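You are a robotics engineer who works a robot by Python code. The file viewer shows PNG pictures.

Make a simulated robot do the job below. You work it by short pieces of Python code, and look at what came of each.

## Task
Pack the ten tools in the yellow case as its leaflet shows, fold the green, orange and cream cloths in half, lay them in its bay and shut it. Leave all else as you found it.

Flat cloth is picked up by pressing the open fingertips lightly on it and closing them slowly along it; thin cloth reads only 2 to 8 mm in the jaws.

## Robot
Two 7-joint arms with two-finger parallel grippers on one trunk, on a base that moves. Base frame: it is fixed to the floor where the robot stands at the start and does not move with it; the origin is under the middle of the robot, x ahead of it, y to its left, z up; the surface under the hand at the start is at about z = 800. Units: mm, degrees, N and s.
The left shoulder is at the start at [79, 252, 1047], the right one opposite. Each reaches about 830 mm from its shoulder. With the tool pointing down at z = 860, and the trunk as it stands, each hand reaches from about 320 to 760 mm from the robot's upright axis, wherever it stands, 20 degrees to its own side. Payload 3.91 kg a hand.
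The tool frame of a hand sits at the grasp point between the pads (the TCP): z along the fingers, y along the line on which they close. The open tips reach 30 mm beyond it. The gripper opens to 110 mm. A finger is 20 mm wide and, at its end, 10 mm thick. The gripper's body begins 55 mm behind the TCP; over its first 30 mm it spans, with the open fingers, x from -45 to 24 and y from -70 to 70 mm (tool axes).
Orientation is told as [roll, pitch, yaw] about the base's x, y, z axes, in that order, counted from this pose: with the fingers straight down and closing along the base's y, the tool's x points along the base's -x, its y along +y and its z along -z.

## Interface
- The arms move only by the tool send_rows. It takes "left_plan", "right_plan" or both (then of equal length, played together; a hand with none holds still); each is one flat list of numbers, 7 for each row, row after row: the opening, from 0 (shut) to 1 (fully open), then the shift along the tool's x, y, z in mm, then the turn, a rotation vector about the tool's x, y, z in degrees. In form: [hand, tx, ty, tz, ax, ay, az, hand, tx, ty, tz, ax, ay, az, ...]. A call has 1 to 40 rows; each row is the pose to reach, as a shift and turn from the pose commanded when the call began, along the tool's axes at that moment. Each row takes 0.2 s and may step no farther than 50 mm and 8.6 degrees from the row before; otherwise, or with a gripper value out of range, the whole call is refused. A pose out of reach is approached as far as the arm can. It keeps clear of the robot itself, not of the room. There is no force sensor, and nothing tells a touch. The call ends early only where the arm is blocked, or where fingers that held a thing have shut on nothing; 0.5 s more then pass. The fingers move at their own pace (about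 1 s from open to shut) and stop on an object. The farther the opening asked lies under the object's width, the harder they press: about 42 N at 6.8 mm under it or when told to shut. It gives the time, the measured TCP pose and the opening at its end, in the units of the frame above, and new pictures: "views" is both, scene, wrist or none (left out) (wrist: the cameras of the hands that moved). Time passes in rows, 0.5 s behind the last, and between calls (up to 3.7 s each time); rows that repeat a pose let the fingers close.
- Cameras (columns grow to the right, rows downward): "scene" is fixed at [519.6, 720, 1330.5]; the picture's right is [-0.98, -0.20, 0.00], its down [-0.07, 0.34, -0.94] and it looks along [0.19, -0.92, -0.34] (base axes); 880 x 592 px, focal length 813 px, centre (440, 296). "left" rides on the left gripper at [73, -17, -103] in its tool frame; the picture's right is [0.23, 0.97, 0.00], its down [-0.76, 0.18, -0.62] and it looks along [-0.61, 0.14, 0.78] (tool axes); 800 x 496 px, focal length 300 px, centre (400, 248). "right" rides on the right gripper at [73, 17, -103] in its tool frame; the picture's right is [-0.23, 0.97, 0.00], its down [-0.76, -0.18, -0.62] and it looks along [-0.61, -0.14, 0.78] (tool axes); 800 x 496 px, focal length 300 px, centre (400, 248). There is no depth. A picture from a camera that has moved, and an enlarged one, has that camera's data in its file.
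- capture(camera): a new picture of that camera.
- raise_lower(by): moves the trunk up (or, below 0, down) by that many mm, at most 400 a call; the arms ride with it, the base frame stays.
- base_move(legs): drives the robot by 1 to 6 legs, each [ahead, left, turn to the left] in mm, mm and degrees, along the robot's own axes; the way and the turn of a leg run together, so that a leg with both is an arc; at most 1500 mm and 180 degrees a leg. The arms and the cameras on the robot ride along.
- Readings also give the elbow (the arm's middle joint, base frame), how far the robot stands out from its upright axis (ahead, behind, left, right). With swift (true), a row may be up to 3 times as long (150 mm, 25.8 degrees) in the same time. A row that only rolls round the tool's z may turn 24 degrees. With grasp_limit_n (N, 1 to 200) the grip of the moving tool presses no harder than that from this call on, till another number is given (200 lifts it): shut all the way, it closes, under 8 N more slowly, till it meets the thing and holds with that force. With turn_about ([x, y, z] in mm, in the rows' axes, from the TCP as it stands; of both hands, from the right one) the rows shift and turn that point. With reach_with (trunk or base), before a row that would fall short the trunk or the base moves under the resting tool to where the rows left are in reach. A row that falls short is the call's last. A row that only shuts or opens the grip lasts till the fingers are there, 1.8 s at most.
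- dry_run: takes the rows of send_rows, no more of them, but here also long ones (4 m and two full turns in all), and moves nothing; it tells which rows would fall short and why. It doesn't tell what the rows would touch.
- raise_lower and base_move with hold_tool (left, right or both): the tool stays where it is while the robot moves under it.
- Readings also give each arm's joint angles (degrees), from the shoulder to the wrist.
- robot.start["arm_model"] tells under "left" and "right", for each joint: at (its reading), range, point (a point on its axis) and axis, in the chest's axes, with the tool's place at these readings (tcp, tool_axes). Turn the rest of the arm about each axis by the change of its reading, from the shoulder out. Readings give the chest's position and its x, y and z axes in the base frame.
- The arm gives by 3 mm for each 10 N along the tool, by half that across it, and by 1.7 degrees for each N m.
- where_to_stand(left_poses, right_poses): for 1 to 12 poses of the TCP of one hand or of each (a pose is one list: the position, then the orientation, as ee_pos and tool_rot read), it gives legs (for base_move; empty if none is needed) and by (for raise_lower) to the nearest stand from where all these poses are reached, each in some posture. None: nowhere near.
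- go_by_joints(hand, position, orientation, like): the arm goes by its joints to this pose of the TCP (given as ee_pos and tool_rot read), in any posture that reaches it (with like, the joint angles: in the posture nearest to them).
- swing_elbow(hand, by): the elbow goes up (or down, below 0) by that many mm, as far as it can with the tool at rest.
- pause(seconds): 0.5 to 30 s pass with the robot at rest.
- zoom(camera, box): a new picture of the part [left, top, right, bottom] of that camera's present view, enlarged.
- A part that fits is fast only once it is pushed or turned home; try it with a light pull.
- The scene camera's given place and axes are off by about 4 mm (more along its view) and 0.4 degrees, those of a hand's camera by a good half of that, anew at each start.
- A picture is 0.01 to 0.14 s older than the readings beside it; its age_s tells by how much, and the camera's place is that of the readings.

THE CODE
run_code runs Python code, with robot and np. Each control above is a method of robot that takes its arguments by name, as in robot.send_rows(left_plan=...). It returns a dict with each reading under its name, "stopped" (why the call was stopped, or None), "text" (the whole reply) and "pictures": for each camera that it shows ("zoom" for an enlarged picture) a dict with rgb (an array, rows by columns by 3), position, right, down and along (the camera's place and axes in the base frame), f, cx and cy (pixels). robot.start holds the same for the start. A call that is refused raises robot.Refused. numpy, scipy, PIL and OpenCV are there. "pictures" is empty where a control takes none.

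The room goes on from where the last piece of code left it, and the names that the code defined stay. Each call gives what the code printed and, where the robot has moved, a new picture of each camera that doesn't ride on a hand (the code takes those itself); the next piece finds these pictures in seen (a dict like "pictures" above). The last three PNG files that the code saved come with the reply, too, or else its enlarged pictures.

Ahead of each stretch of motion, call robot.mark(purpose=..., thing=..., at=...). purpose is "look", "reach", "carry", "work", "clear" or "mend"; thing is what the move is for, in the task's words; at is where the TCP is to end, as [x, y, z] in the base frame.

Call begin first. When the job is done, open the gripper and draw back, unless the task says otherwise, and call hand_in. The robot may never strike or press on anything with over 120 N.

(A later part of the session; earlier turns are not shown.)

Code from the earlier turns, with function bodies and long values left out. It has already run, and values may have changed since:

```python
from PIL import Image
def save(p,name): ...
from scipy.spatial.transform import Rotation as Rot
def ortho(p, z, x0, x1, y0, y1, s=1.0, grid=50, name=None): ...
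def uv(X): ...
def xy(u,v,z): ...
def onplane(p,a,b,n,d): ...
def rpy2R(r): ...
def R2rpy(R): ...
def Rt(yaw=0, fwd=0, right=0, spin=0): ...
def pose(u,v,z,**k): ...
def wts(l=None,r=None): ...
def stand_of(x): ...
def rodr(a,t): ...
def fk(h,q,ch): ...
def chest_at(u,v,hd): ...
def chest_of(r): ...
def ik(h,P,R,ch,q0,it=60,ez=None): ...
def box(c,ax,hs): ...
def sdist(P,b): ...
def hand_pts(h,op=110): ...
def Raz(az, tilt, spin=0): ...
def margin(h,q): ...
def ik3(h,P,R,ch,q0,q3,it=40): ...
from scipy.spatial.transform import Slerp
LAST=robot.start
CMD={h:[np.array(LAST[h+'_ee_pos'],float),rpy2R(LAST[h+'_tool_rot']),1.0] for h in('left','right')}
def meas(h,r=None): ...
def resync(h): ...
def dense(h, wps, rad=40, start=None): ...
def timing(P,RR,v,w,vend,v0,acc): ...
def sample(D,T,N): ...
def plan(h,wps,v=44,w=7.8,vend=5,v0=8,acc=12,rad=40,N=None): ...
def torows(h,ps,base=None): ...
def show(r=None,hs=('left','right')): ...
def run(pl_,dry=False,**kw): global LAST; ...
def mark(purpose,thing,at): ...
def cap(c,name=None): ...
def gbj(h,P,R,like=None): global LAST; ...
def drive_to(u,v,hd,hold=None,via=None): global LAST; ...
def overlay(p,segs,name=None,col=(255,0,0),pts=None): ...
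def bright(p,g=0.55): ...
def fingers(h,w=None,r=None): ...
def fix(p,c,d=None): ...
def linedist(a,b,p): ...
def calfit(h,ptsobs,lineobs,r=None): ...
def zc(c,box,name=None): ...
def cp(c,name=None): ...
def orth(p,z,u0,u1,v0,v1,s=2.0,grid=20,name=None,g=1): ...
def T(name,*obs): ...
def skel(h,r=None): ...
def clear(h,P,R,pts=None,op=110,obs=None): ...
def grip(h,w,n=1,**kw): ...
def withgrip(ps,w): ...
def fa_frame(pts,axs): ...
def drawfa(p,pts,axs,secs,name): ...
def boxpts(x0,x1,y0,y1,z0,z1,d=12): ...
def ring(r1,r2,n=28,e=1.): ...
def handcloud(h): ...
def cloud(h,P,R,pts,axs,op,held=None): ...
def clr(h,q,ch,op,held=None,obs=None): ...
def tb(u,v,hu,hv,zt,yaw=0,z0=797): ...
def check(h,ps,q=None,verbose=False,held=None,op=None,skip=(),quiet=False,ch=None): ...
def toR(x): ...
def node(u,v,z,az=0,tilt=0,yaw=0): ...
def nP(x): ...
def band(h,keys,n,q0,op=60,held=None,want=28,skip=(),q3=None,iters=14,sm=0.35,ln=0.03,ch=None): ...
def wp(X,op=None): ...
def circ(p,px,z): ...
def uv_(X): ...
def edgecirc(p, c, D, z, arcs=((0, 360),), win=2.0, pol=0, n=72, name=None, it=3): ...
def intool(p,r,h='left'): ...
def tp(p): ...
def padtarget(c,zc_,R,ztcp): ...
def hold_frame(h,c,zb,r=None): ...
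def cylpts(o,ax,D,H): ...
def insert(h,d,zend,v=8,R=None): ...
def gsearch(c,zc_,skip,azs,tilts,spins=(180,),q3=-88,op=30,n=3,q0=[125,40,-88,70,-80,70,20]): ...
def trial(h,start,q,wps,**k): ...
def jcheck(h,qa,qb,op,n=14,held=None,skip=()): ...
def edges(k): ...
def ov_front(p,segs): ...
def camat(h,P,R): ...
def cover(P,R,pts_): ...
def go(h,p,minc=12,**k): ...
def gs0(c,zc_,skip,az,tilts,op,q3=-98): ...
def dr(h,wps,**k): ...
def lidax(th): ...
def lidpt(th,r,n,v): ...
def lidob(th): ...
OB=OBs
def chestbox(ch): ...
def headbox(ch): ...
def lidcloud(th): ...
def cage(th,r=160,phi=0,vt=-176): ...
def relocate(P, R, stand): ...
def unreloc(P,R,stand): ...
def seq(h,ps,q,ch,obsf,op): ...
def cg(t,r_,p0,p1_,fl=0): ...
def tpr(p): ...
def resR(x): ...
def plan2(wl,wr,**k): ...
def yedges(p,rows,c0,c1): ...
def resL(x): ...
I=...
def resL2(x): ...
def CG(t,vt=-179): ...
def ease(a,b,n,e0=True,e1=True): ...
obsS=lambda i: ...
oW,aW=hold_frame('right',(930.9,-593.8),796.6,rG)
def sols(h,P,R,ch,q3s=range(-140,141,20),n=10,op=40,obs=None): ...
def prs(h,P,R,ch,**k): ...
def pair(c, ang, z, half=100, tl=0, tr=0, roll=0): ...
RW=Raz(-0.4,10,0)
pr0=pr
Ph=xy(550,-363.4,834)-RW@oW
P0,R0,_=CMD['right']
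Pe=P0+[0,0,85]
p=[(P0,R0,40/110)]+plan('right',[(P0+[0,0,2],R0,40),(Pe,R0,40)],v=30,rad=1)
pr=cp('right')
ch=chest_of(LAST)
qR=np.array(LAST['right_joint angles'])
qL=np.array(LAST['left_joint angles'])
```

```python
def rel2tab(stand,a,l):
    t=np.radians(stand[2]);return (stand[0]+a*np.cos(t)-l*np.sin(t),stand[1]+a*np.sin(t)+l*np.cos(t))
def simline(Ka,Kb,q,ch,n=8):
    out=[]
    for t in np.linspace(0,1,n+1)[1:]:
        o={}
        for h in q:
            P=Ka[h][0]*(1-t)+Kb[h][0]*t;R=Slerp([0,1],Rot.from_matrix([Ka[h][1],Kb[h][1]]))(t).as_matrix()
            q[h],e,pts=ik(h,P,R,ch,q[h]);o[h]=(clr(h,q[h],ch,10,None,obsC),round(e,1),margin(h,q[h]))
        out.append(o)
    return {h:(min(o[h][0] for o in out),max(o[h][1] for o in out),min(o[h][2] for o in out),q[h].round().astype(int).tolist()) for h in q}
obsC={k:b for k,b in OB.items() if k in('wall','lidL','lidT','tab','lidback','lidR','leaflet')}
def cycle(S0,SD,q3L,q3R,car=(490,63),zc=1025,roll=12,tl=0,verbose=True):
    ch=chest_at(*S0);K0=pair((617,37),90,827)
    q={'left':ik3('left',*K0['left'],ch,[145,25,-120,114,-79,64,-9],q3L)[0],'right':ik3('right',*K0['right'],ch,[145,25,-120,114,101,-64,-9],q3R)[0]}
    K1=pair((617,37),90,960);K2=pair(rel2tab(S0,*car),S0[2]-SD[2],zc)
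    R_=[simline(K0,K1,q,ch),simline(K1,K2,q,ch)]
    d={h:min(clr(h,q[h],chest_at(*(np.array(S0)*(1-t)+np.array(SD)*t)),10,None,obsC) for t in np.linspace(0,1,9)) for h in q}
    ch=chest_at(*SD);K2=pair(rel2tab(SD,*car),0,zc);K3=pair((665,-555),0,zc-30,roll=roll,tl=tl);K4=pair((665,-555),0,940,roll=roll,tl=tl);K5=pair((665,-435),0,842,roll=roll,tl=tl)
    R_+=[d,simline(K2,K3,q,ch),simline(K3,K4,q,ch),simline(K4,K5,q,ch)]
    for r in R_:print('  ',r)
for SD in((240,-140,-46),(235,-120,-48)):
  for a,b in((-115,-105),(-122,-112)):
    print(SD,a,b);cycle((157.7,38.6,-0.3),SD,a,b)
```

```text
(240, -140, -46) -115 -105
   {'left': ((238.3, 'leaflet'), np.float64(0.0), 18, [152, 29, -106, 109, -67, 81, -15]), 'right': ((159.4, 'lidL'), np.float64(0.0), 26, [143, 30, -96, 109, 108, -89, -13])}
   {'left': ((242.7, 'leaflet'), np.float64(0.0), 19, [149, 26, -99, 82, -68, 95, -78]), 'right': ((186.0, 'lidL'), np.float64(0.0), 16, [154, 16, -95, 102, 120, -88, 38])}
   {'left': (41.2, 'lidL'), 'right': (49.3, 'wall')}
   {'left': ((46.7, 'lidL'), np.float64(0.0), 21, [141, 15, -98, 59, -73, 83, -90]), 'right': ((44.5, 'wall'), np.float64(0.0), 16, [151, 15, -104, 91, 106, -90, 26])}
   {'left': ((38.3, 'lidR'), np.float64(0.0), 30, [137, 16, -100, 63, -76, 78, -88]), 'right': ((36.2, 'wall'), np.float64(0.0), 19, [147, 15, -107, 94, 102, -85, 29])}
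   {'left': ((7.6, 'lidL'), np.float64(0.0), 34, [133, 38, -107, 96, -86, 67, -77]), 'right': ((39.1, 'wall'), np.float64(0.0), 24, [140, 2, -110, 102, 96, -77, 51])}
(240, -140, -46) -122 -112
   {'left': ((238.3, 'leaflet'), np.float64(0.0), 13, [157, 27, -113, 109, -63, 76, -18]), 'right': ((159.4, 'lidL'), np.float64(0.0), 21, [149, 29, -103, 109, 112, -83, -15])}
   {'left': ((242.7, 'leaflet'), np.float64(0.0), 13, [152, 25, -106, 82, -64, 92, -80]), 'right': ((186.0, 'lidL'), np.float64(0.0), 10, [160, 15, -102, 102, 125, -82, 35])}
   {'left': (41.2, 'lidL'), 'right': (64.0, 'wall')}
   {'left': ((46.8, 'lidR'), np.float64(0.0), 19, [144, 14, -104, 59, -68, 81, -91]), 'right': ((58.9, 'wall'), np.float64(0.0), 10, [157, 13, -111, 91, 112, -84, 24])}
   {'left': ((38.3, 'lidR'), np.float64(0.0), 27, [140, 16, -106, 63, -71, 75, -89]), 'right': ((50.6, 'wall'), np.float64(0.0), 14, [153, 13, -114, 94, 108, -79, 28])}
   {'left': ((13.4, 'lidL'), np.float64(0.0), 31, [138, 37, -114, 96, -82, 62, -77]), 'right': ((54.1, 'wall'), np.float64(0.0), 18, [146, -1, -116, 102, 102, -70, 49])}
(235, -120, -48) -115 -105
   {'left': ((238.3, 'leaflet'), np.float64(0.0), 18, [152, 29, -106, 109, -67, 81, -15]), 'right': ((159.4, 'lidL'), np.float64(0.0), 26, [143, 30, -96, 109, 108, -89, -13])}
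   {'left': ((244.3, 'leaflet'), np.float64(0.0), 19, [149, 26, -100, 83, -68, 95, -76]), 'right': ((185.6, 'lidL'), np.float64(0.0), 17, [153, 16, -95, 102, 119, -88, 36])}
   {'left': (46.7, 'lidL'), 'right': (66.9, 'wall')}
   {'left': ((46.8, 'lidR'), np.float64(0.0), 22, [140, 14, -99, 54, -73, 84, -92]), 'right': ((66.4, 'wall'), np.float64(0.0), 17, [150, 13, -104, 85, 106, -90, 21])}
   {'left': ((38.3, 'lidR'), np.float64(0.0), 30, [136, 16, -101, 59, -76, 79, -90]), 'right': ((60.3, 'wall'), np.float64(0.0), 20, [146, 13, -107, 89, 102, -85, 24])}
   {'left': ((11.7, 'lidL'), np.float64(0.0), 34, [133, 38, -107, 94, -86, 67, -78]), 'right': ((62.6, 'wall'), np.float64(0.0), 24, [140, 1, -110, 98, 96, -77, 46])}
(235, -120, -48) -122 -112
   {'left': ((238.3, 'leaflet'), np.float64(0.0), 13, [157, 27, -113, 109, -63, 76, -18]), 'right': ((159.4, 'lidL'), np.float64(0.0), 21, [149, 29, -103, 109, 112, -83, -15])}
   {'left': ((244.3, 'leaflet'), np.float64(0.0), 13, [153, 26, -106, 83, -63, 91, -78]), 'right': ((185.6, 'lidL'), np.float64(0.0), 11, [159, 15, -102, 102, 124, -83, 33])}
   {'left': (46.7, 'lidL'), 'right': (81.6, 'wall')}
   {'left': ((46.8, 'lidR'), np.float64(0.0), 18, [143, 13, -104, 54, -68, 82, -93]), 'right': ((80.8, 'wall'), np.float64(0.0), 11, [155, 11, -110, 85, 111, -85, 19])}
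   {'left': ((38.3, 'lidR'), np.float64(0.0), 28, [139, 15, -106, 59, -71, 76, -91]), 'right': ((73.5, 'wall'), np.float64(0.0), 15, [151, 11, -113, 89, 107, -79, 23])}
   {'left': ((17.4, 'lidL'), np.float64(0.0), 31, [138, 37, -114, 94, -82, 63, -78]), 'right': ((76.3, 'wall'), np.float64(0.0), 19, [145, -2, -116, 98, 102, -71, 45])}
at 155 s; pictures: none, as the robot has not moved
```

```python
for SD,tl in(((215,-130,-45),0),((210,-150,-43),0),((200,-140,-44),0)):
    print(SD,tl);cycle((157.7,38.6,-0.3),SD,-122,-103,tl=tl)
ch=chest_of(LAST)
q,e,pts=ik3('right',xy(617,-63,990),Rt(90),ch,[141,26,-116,114,99,-67,-9],-92);print(q.round(),e,uv(pts[3]));qRh=q
print(min(jcheck('right',qR,q,40)));print(ik('right',xy(617,-63,827),Rt(90),ch,q)[0].round())
q,e,pts=ik3('left',xy(617,137,950),Rt(90),ch,[153,18,-130,114,-71,54,-13],-114);print(q.round(),e,uv(pts[3]));qLh=q
print(min(jcheck('left',qL,q,60)));print(ik('left',xy(617,137,827),Rt(90),ch,q)[0].round())
```

```text
(215, -130, -45) 0
   {'left': ((238.3, 'leaflet'), np.float64(0.0), 13, [157, 27, -113, 109, -63, 76, -18]), 'right': ((159.4, 'lidL'), np.float64(0.0), 25, [142, 30, -94, 109, 107, -90, -12])}
   {'left': ((241.9, 'leaflet'), np.float64(0.0), 13, [152, 25, -105, 82, -64, 92, -81]), 'right': ((186.3, 'lidL'), np.float64(0.0), 18, [152, 15, -93, 102, 118, -89, 40])}
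   {'left': (52.7, 'lidL'), 'right': (57.3, 'wall')}
   {'left': ((46.8, 'lidR'), np.float64(0.0), 19, [141, 9, -104, 46, -68, 83, -99]), 'right': ((55.0, 'wall'), np.float64(0.0), 18, [149, 13, -102, 85, 104, -92, 23])}
   {'left': ((38.3, 'lidR'), np.float64(0.0), 29, [137, 11, -105, 52, -70, 77, -97]), 'right': ((48.1, 'wall'), np.float64(0.0), 22, [145, 14, -105, 88, 100, -87, 26])}
   {'left': ((32.5, 'lidL'), np.float64(0.0), 33, [136, 34, -113, 89, -80, 63, -83]), 'right': ((50.8, 'wall'), np.float64(0.0), 25, [138, 2, -109, 96, 95, -80, 47])}
(210, -150, -43) 0
   {'left': ((238.3, 'leaflet'), np.float64(0.0), 13, [157, 27, -113, 109, -63, 76, -18]), 'right': ((159.4, 'lidL'), np.float64(0.0), 25, [142, 30, -94, 109, 107, -90, -12])}
   {'left': ((240.5, 'leaflet'), np.float64(0.0), 13, [152, 24, -105, 81, -64, 92, -83]), 'right': ((186.7, 'lidL'), np.float64(0.0), 17, [153, 15, -93, 102, 119, -89, 43])}
   {'left': (52.1, 'lidL'), 'right': (40.9, 'wall')}
   {'left': ((46.8, 'lidR'), np.float64(0.0), 19, [142, 9, -103, 49, -68, 83, -99]), 'right': ((37.0, 'wall'), np.float64(0.0), 18, [150, 14, -102, 88, 105, -92, 27])}
   {'left': ((38.3, 'lidR'), np.float64(0.0), 29, [138, 11, -105, 54, -70, 77, -97]), 'right': ((29.2, 'wall'), np.float64(0.0), 21, [145, 14, -105, 91, 101, -87, 30])}
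   {'left': ((36.9, 'lidL'), np.float64(0.0), 32, [136, 34, -112, 90, -80, 63, -85]), 'right': ((32.6, 'wall'), np.float64(0.0), 24, [138, 1, -109, 97, 95, -79, 50])}
(200, -140, -44) 0
   {'left': ((238.3, 'leaflet'), np.float64(0.0), 13, [157, 27, -113, 109, -63, 76, -18]), 'right': ((159.4, 'lidL'), np.float64(0.0), 25, [142, 30, -94, 109, 107, -90, -12])}
   {'left': ((241.2, 'leaflet'), np.float64(0.0), 13, [152, 25, -105, 81, -64, 92, -82]), 'right': ((186.5, 'lidL'), np.float64(0.0), 18, [152, 15, -93, 102, 119, -89, 41])}
   {'left': (58.5, 'lidL'), 'right': (49.0, 'wall')}
   {'left': ((46.8, 'lidR'), np.float64(0.0), 19, [141, 8, -104, 44, -68, 84, -102]), 'right': ((48.4, 'wall'), np.float64(0.0), 18, [149, 12, -102, 83, 105, -92, 24])}
   {'left': ((38.3, 'lidR'), np.float64(0.0), 30, [137, 11, -105, 49, -70, 78, -99]), 'right': ((45.0, 'wall'), np.float64(0.0), 22, [144, 12, -105, 86, 101, -87, 27])}
   {'left': ((41.6, 'lidR'), np.float64(0.0), 33, [136, 34, -112, 87, -79, 64, -87]), 'right': ((48.1, 'wall'), np.float64(0.0), 23, [138, 0, -109, 93, 96, -80, 47])}
[144.  30. -92. 107. 110. -93. -13.] 0.0017886718605515928 [ 519.2 -354.6 1153.9]
((26.8, 'white2'), [566.0, -333.0, 923.0])
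[ 130.   30. -103.  112.   92.  -79.  -10.]
[ 157.   26. -114.  109.  -63.   74.  -17.] 0.0005118163523790241 [ 503.2  415.3 1209.7]
((104.1, 'table'), [691.0, 94.0, 938.0])
[ 147.   23. -123.  112.  -76.   62.  -11.]
at 155 s; pictures: none, as the robot has not moved
```

```python
SD=(205,-138,-44.5)
mark('reach','cream cloth',xy(617,137,950))
gbj('left',xy(617,137,950),Rt(90),qLh)
mark('reach','cream cloth',xy(617,-63,990))
gbj('right',xy(617,-63,990),Rt(90),qRh)
pl=cp('left');pr=cp('right');save(pl,'l.png');save(pr,'r.png')
```

```text
left uv [616.6 137.  950.1] err [-0.4  0.1  0.1] 0.28 grip 62.3 q [155, 27, -112, 110, -65, 76, -16] elbow [ 506.4  418.6 1202.1]
right uv [617.1 -62.8 989.7] err [ 0.1  0.1 -0.3] 0.25 grip 39.6 q [141, 30, -88, 107, 108, -96, -12] elbow [ 524.2 -355.1 1138. ]
at 163 s; pictures: scene, l.png, r.png
```

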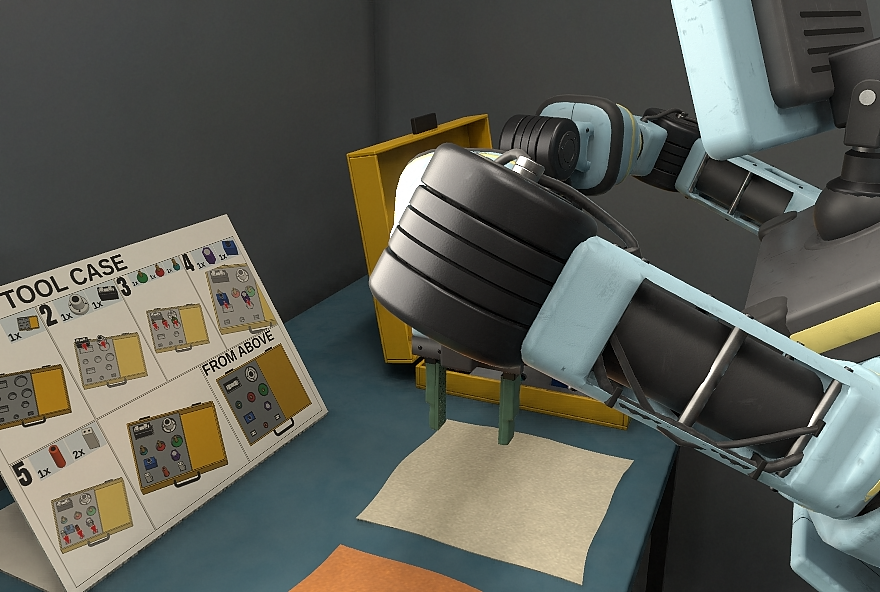

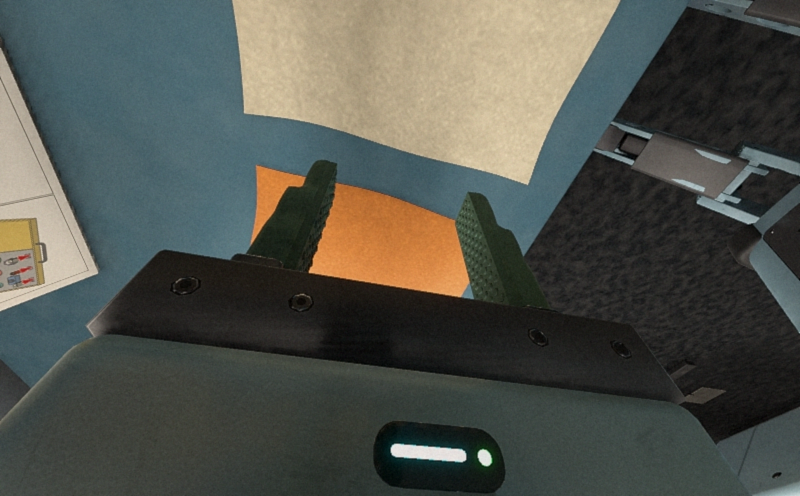

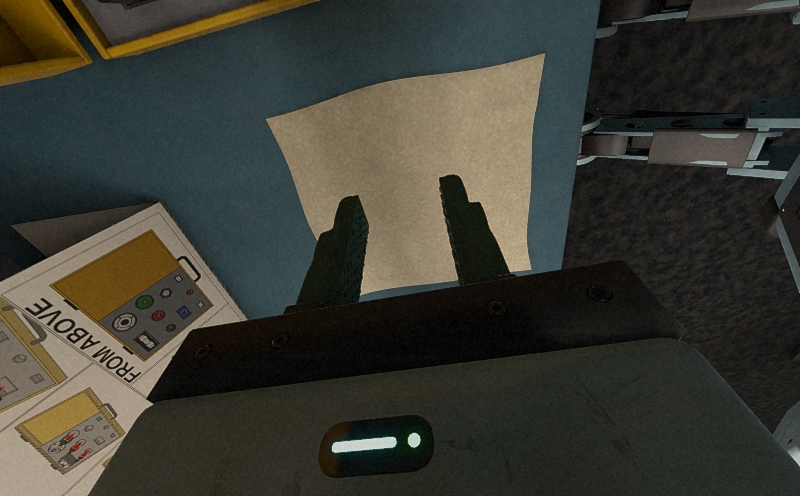

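```python
ps=cp('scene')
orth(pr,798,460,780,-120,200,s=2.5,grid=20,name='o.png')
orth(pl,798,460,780,-120,200,s=2.5,grid=20,name='o2.png')
orth(ps,798,460,780,-120,200,s=2.5,grid=20,name='o3.png')
```

```text
at 163 s; pictures: o.png, o2.png, o3.png
```

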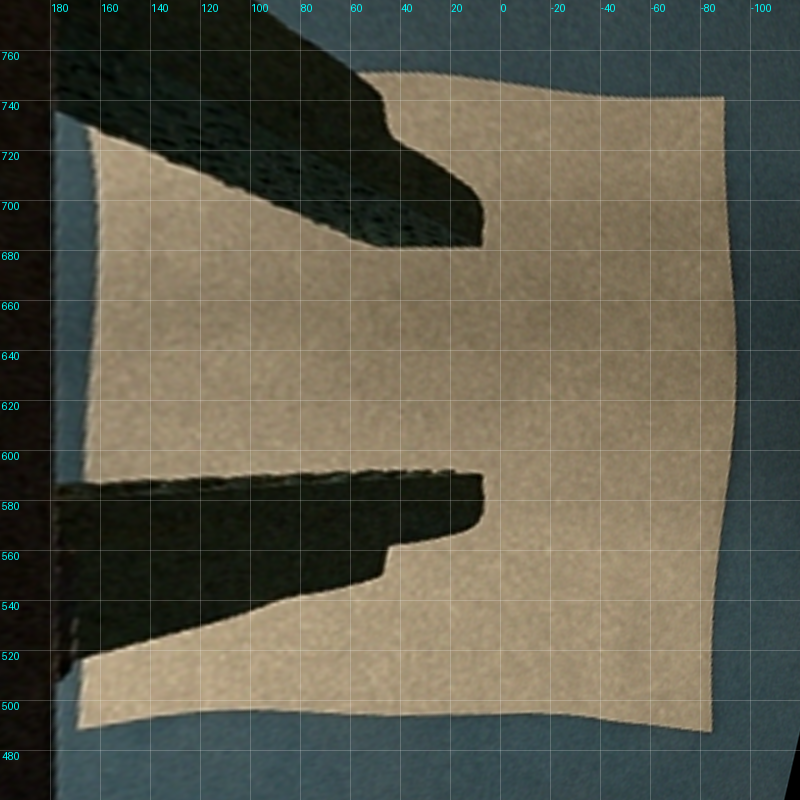

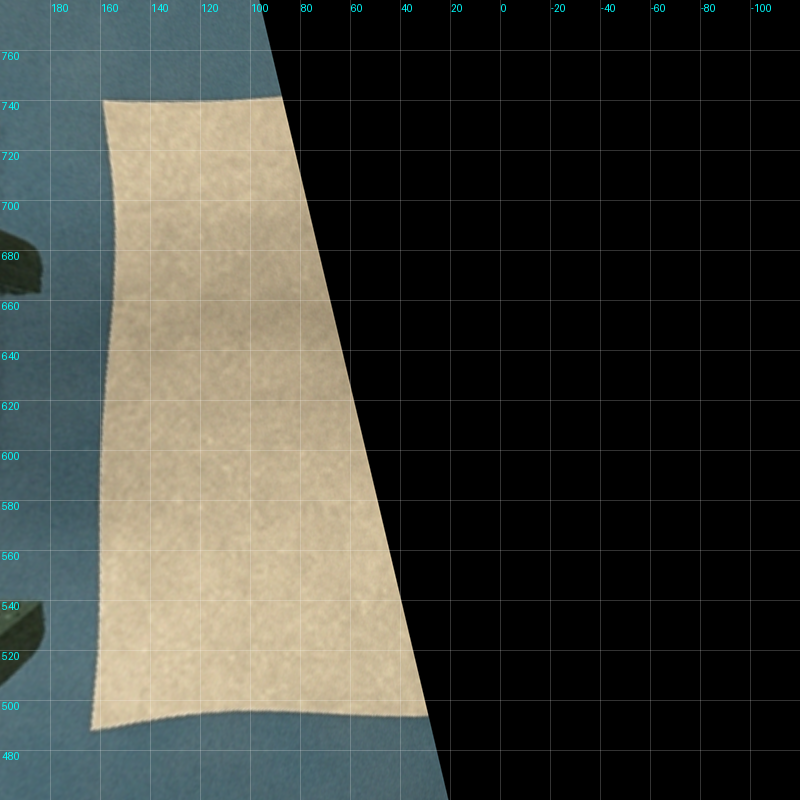

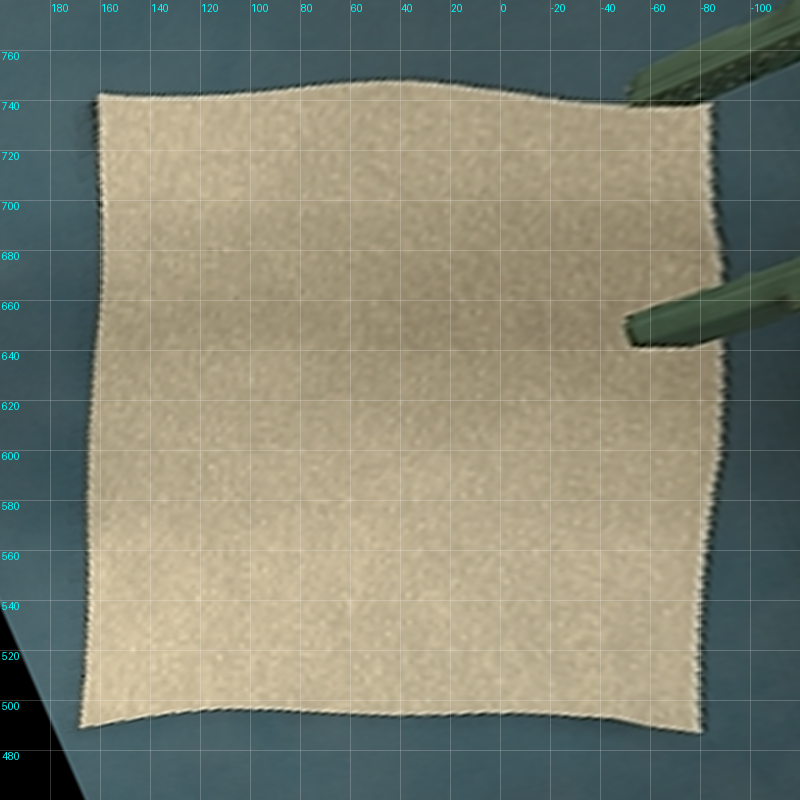

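```python
pl0,pr0=pl,pr
PL=xy(617.5,135,842);PR=xy(616,-61,845)
mark('reach','cream cloth',(PL+PR)/2)
run(plan2([(PL,Rt(90),50)],[(PR,Rt(90),50)],v=36,vend=4))
pl=cp('left');pr=cp('right');save(pl,'l.png');save(pr,'r.png')
```

```text
left uv [616.9 134.9 842.2] err [-0.6  0.   0.2] 0.14 grip 50.4 q [144, 26, -117, 112, -78, 68, -10] elbow [ 535.6  411.5 1143.9]
right uv [615.4 -61.  844.9] err [-0.6  0.2 -0.1] 0.3 grip 48.6 q [129, 31, -98, 112, 92, -83, -9] elbow [ 536.7 -356.3 1070.1]
at 165 s; pictures: scene, l.png, r.png
```

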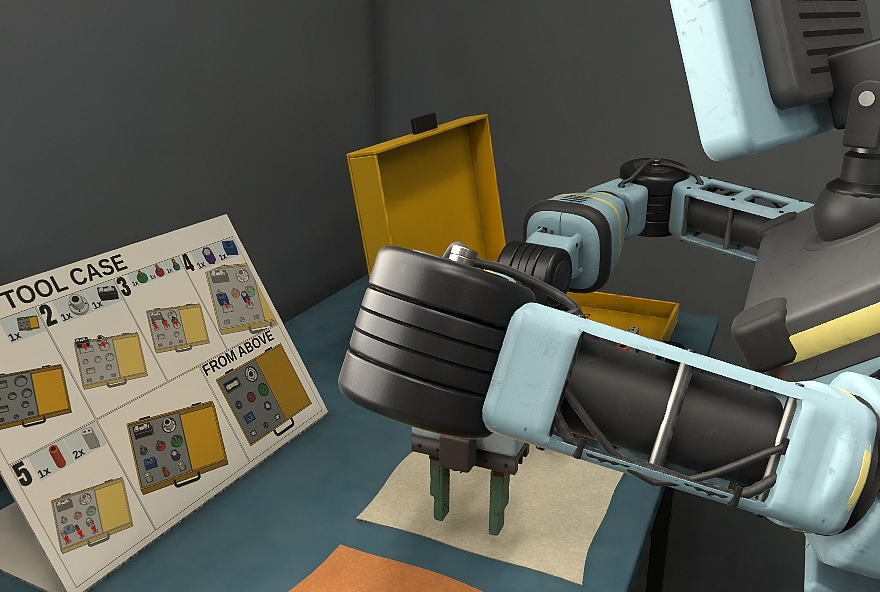

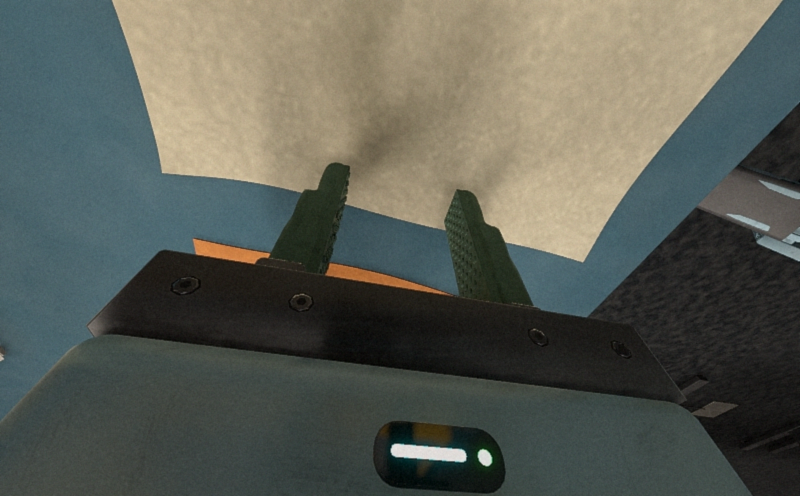

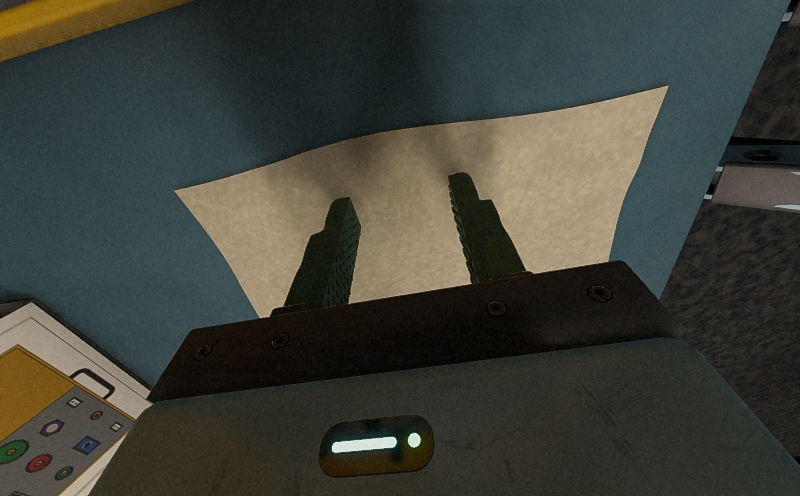

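```python
T('L far',(pl0,244.2,113.3),(pl,162.5,172.8));T('L near',(pl0,528.5,184.7),(pl,584.3,262.5))
T('R far',(pr0,266.3,119),(pr,174.5,190.5));T('R near',(pr0,545.2,53.8),(pr,668.3,85.8))
orth(pr,802,460,780,-120,200,s=2.5,grid=20,name='o.png')
orth(pl,799,460,780,-120,200,s=2.5,grid=20,name='o2.png')
```

```text
L far [741.2 160.  795.1] [0.1, 0.1]
L near [488.3 162.4 799.7] [0.5, 0.5]
R far [741.3 -89.5 797.4] [0.2, 0.2]
R near [489.3 -86.1 804.1] [0.9, 0.9]
at 165 s; pictures: o.png, o2.png
```

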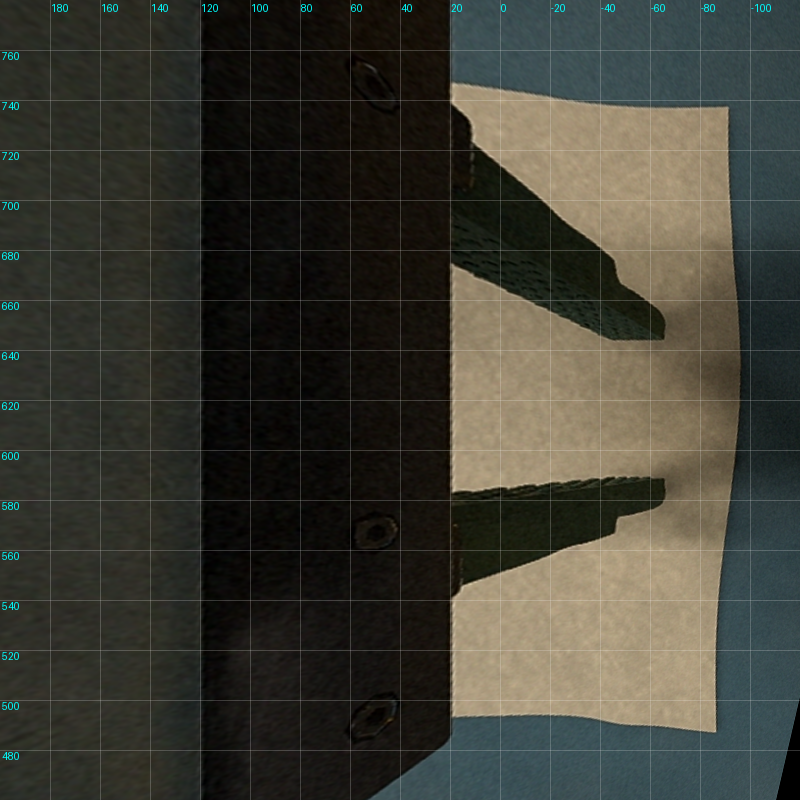

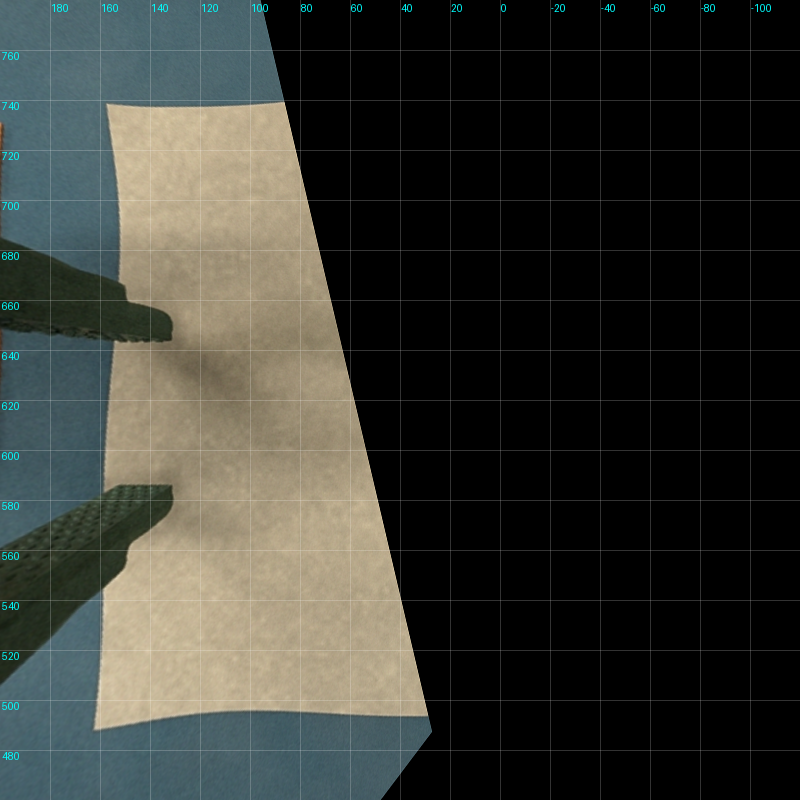

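```python
PL=xy(616.5,131,825.5);PR=xy(616,-66,828.7)
mark('reach','cream cloth',(PL+PR)/2)
run(plan2([(PL+[0,0,7],Rt(90),50),(PL,Rt(90),50)],[(PR+[0,0,7],Rt(90),50),(PR,Rt(90),50)],v=8,vend=2,v0=5,rad=3))
pl=cp('left');pr=cp('right');save(pl,'l.png');save(pr,'r.png')
```

```text
left uv [616.3 130.9 826.8] err [-0.3 -0.1  1.3] 0.1 grip 50.4 q [142, 24, -117, 111, -80, 66, -10] elbow [ 540.   405.2 1135.1]
right uv [615.5 -65.5 830.7] err [-0.4  0.6  2. ] 0.24 grip 48.6 q [127, 31, -99, 112, 91, -82, -10] elbow [ 536.5 -360.6 1062.1]
at 166 s; pictures: scene, l.png, r.png
```

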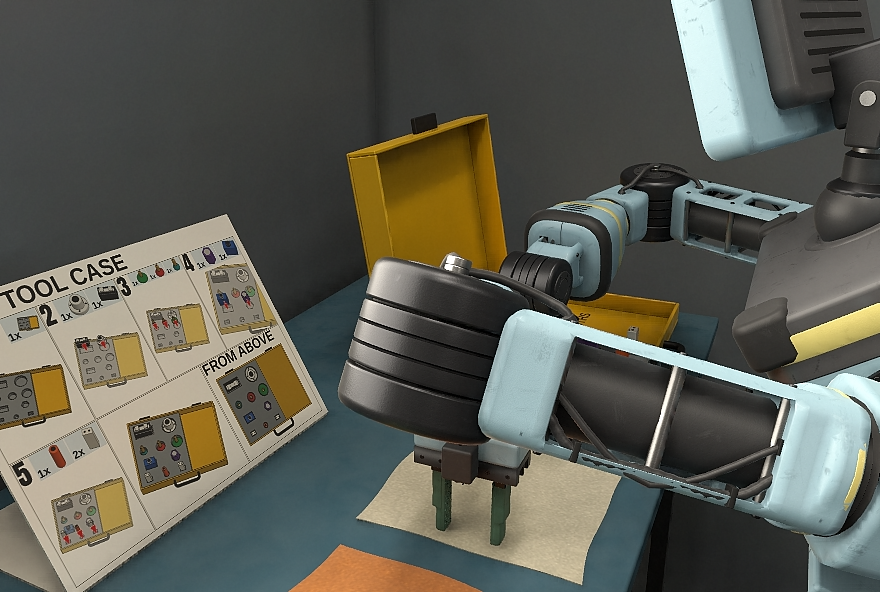

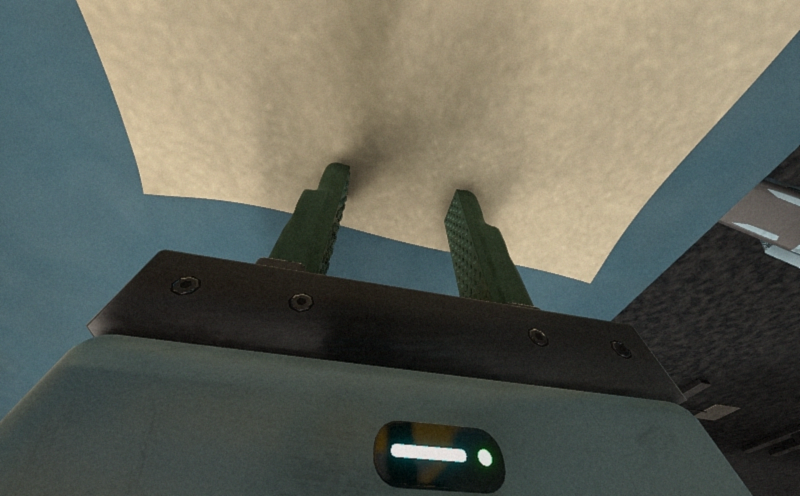

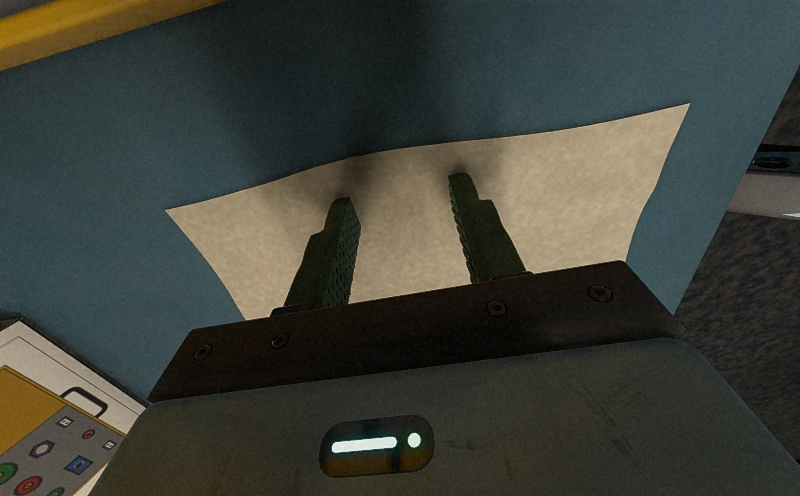

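```python
def pinch(o0=50,lim=25):
    ws=list(np.arange(o0-5,9,-5))+[5,0]
    return run({h:[(CMD[h][0],CMD[h][1],w/110) for w in ws] for h in('left','right')},grasp_limit_n=lim)
mark('work','cream cloth',(PL+PR)/2)
t0=LAST['clock'];r=pinch();print(r['clock']-t0)
pl=cp('left');pr=cp('right');save(pl,'l.png');save(pr,'r.png')
```

```text
left uv [615.7 131.1 826.7] err [-0.8  0.2  1.2] 0.25 grip 0.0 q [142, 24, -117, 111, -80, 66, -10] elbow [ 540.   405.2 1135.1]
right uv [616.3 -65.5 830.9] err [0.4 0.5 2.2] 0.28 grip 2.2 q [127, 32, -99, 112, 90, -82, -10] elbow [ 535.5 -360.8 1060.9]
3.1999999999999886
at 169 s; pictures: scene, l.png, r.png
```

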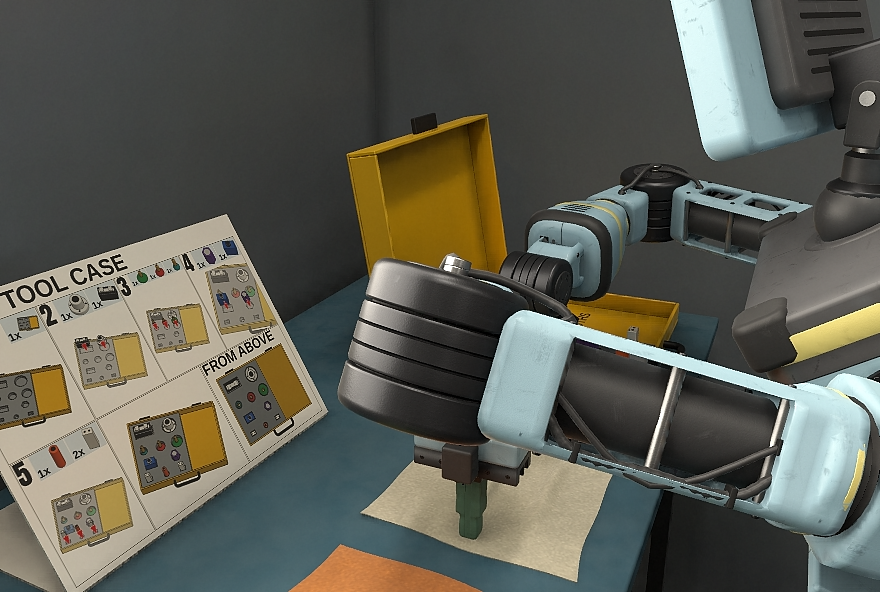

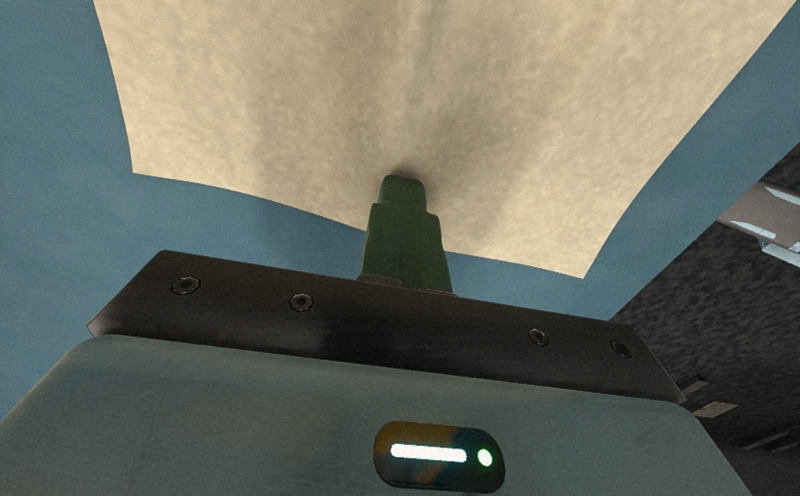

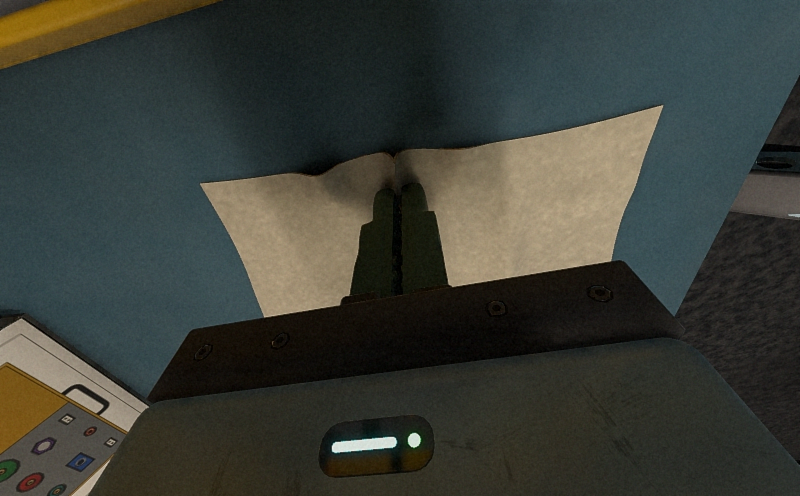

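```python
z=zc('scene',[340,420,640,600],'z.png')
z=zc('right',[280,110,520,260],'z2.png')
a=orth(pr,801,460,780,-120,200,s=2.5,grid=20);b=orth(pl,797,460,780,-120,200,s=2.5,grid=20)
I=Image.new('RGB',(1600,800));I.paste(b,(0,0));I.paste(a,(800,0));I.save('o.png')
```

```text
Traceback (most recent call last):
  File "code151", line 1, in <module>
    z=zc('scene',[340,420,640,600],'z.png')
  File "code22", line 3, in zc
    z=fix(robot.zoom(camera=c,box=[int(b) for b in box])['pictures']['zoom'],c)
          ~~~~~~~~~~^^^^^^^^^^^^^^^^^^^^^^^^^^^^^^^^^^^^
Refused: 600 is not a number from 0 to 592
at 169 s; pictures: none, as the robot has not moved
```

```python
z=zc('scene',[340,410,640,592],'z.png')
z=zc('right',[280,110,520,260],'z2.png')
a=orth(pr,801,460,780,-120,200,s=2.5,grid=20);b=orth(pl,797,460,780,-120,200,s=2.5,grid=20)
I=Image.new('RGB',(1600,800));I.paste(b,(0,0));I.paste(a,(800,0));I.save('o.png')
```

```text
at 169 s; pictures: z.png, z2.png, o.png
```

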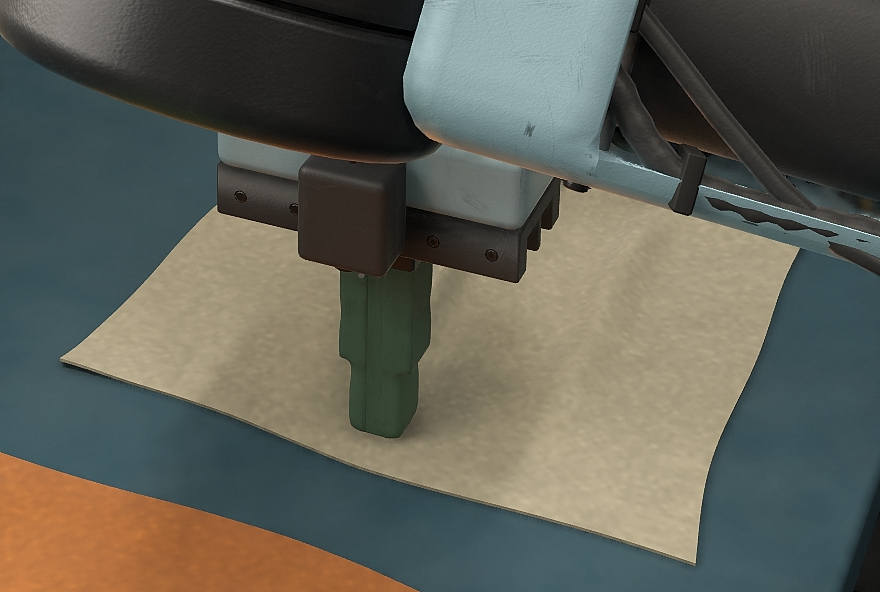

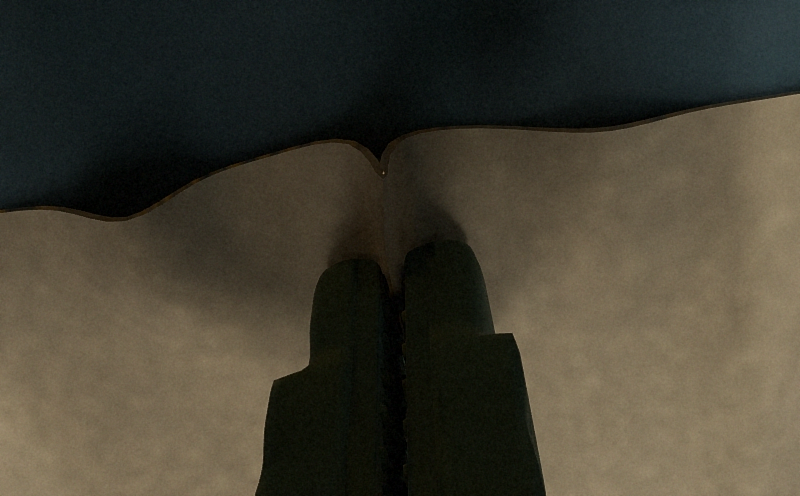

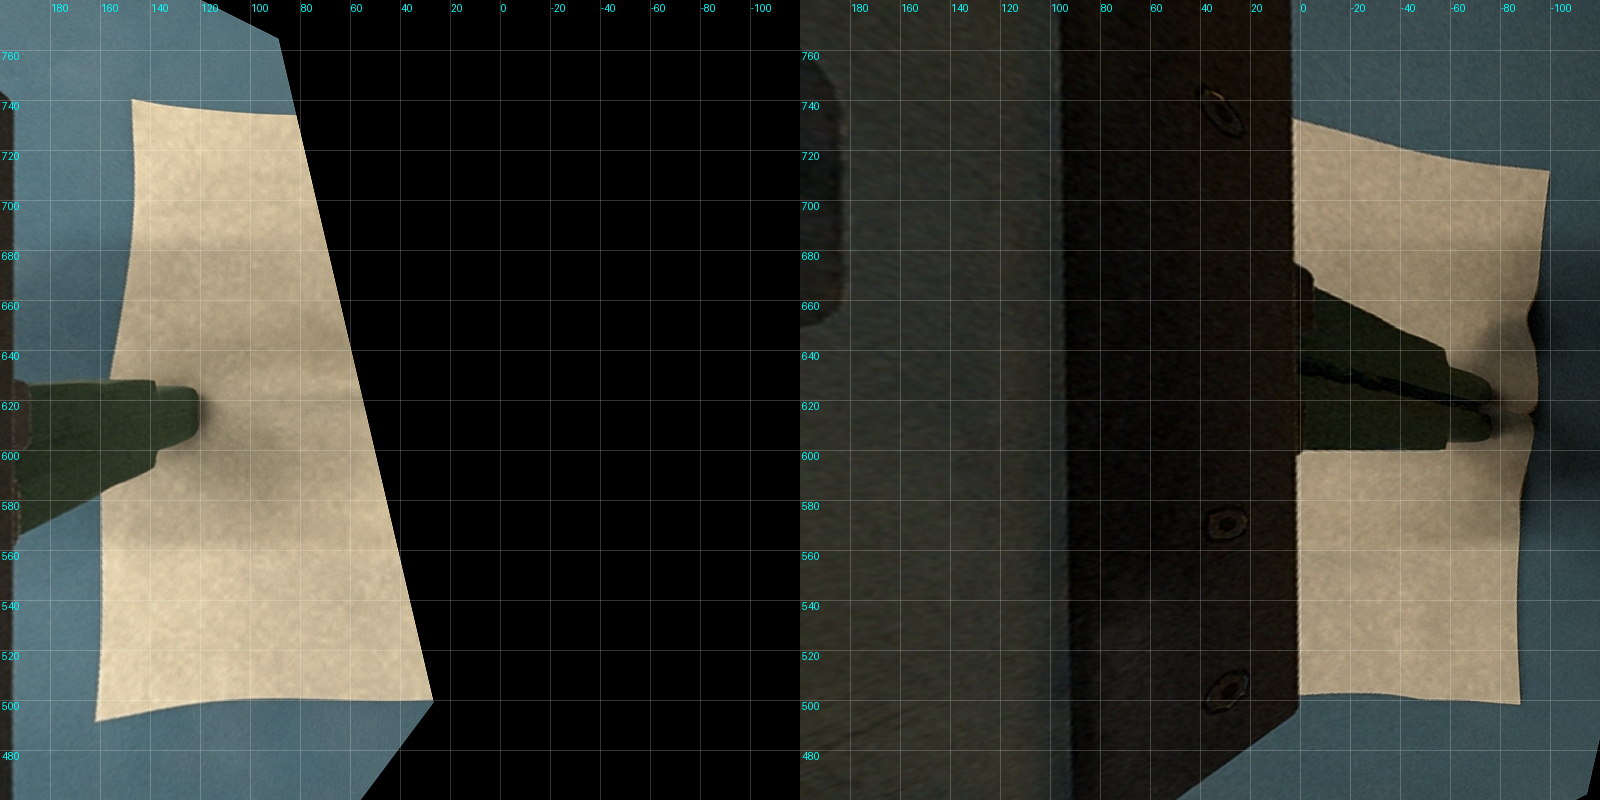

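```python
P0,R0,_=CMD['left']
Pu=xy(620,130.5,833);PL=xy(623,130,822.8)
mark('mend','cream cloth',PL)
p=[(P0+[0,0,4],R0,0),(Pu,R0,0),(Pu,R0,50/110)]
run({'left':p})
p=plan('left',[(PL+[0,0,6],R0,50),(PL,R0,50)],v=5,vend=2,v0=4,rad=2)
run({'left':p})
def pinch(hs=('left','right'),o0=50,lim=25):
    ws=list(np.arange(o0-5,9,-5))+[5,0]
    return run({h:[(CMD[h][0],CMD[h][1],w/110) for w in ws] for h in hs},grasp_limit_n=lim)
pinch(['left'])
pl=cp('left');pr=cp('right');save(pl,'l.png')
z=zc('scene',[340,410,640,592],'z.png')
a=orth(pr,801,460,780,-120,200,s=2.5,grid=20);b=orth(pl,797,460,780,-120,200,s=2.5,grid=20)
I=Image.new('RGB',(1600,800));I.paste(b,(0,0));I.paste(a,(800,0));I.save('o.png')
```

```text
left uv [619.7 131.1 832.9] err [-0.2  0.7 -0.1] 0.33 grip 50.0 q [142, 25, -117, 111, -79, 67, -10] elbow [ 539.5  408.2 1136.1]
left uv [622.  130.5 826.8] err [-0.9  0.7  4. ] 0.37 grip 50.0 q [142, 24, -117, 110, -79, 67, -11] elbow [ 541.1  405.5 1131.9]
left uv [622.2 129.  826.7] err [-1.  -0.8  3.9] 0.32 grip 2.5 q [142, 24, -117, 110, -80, 67, -10] elbow [ 541.5  403.5 1132.9]
at 175 s; pictures: scene, l.png, z.png, o.png
```

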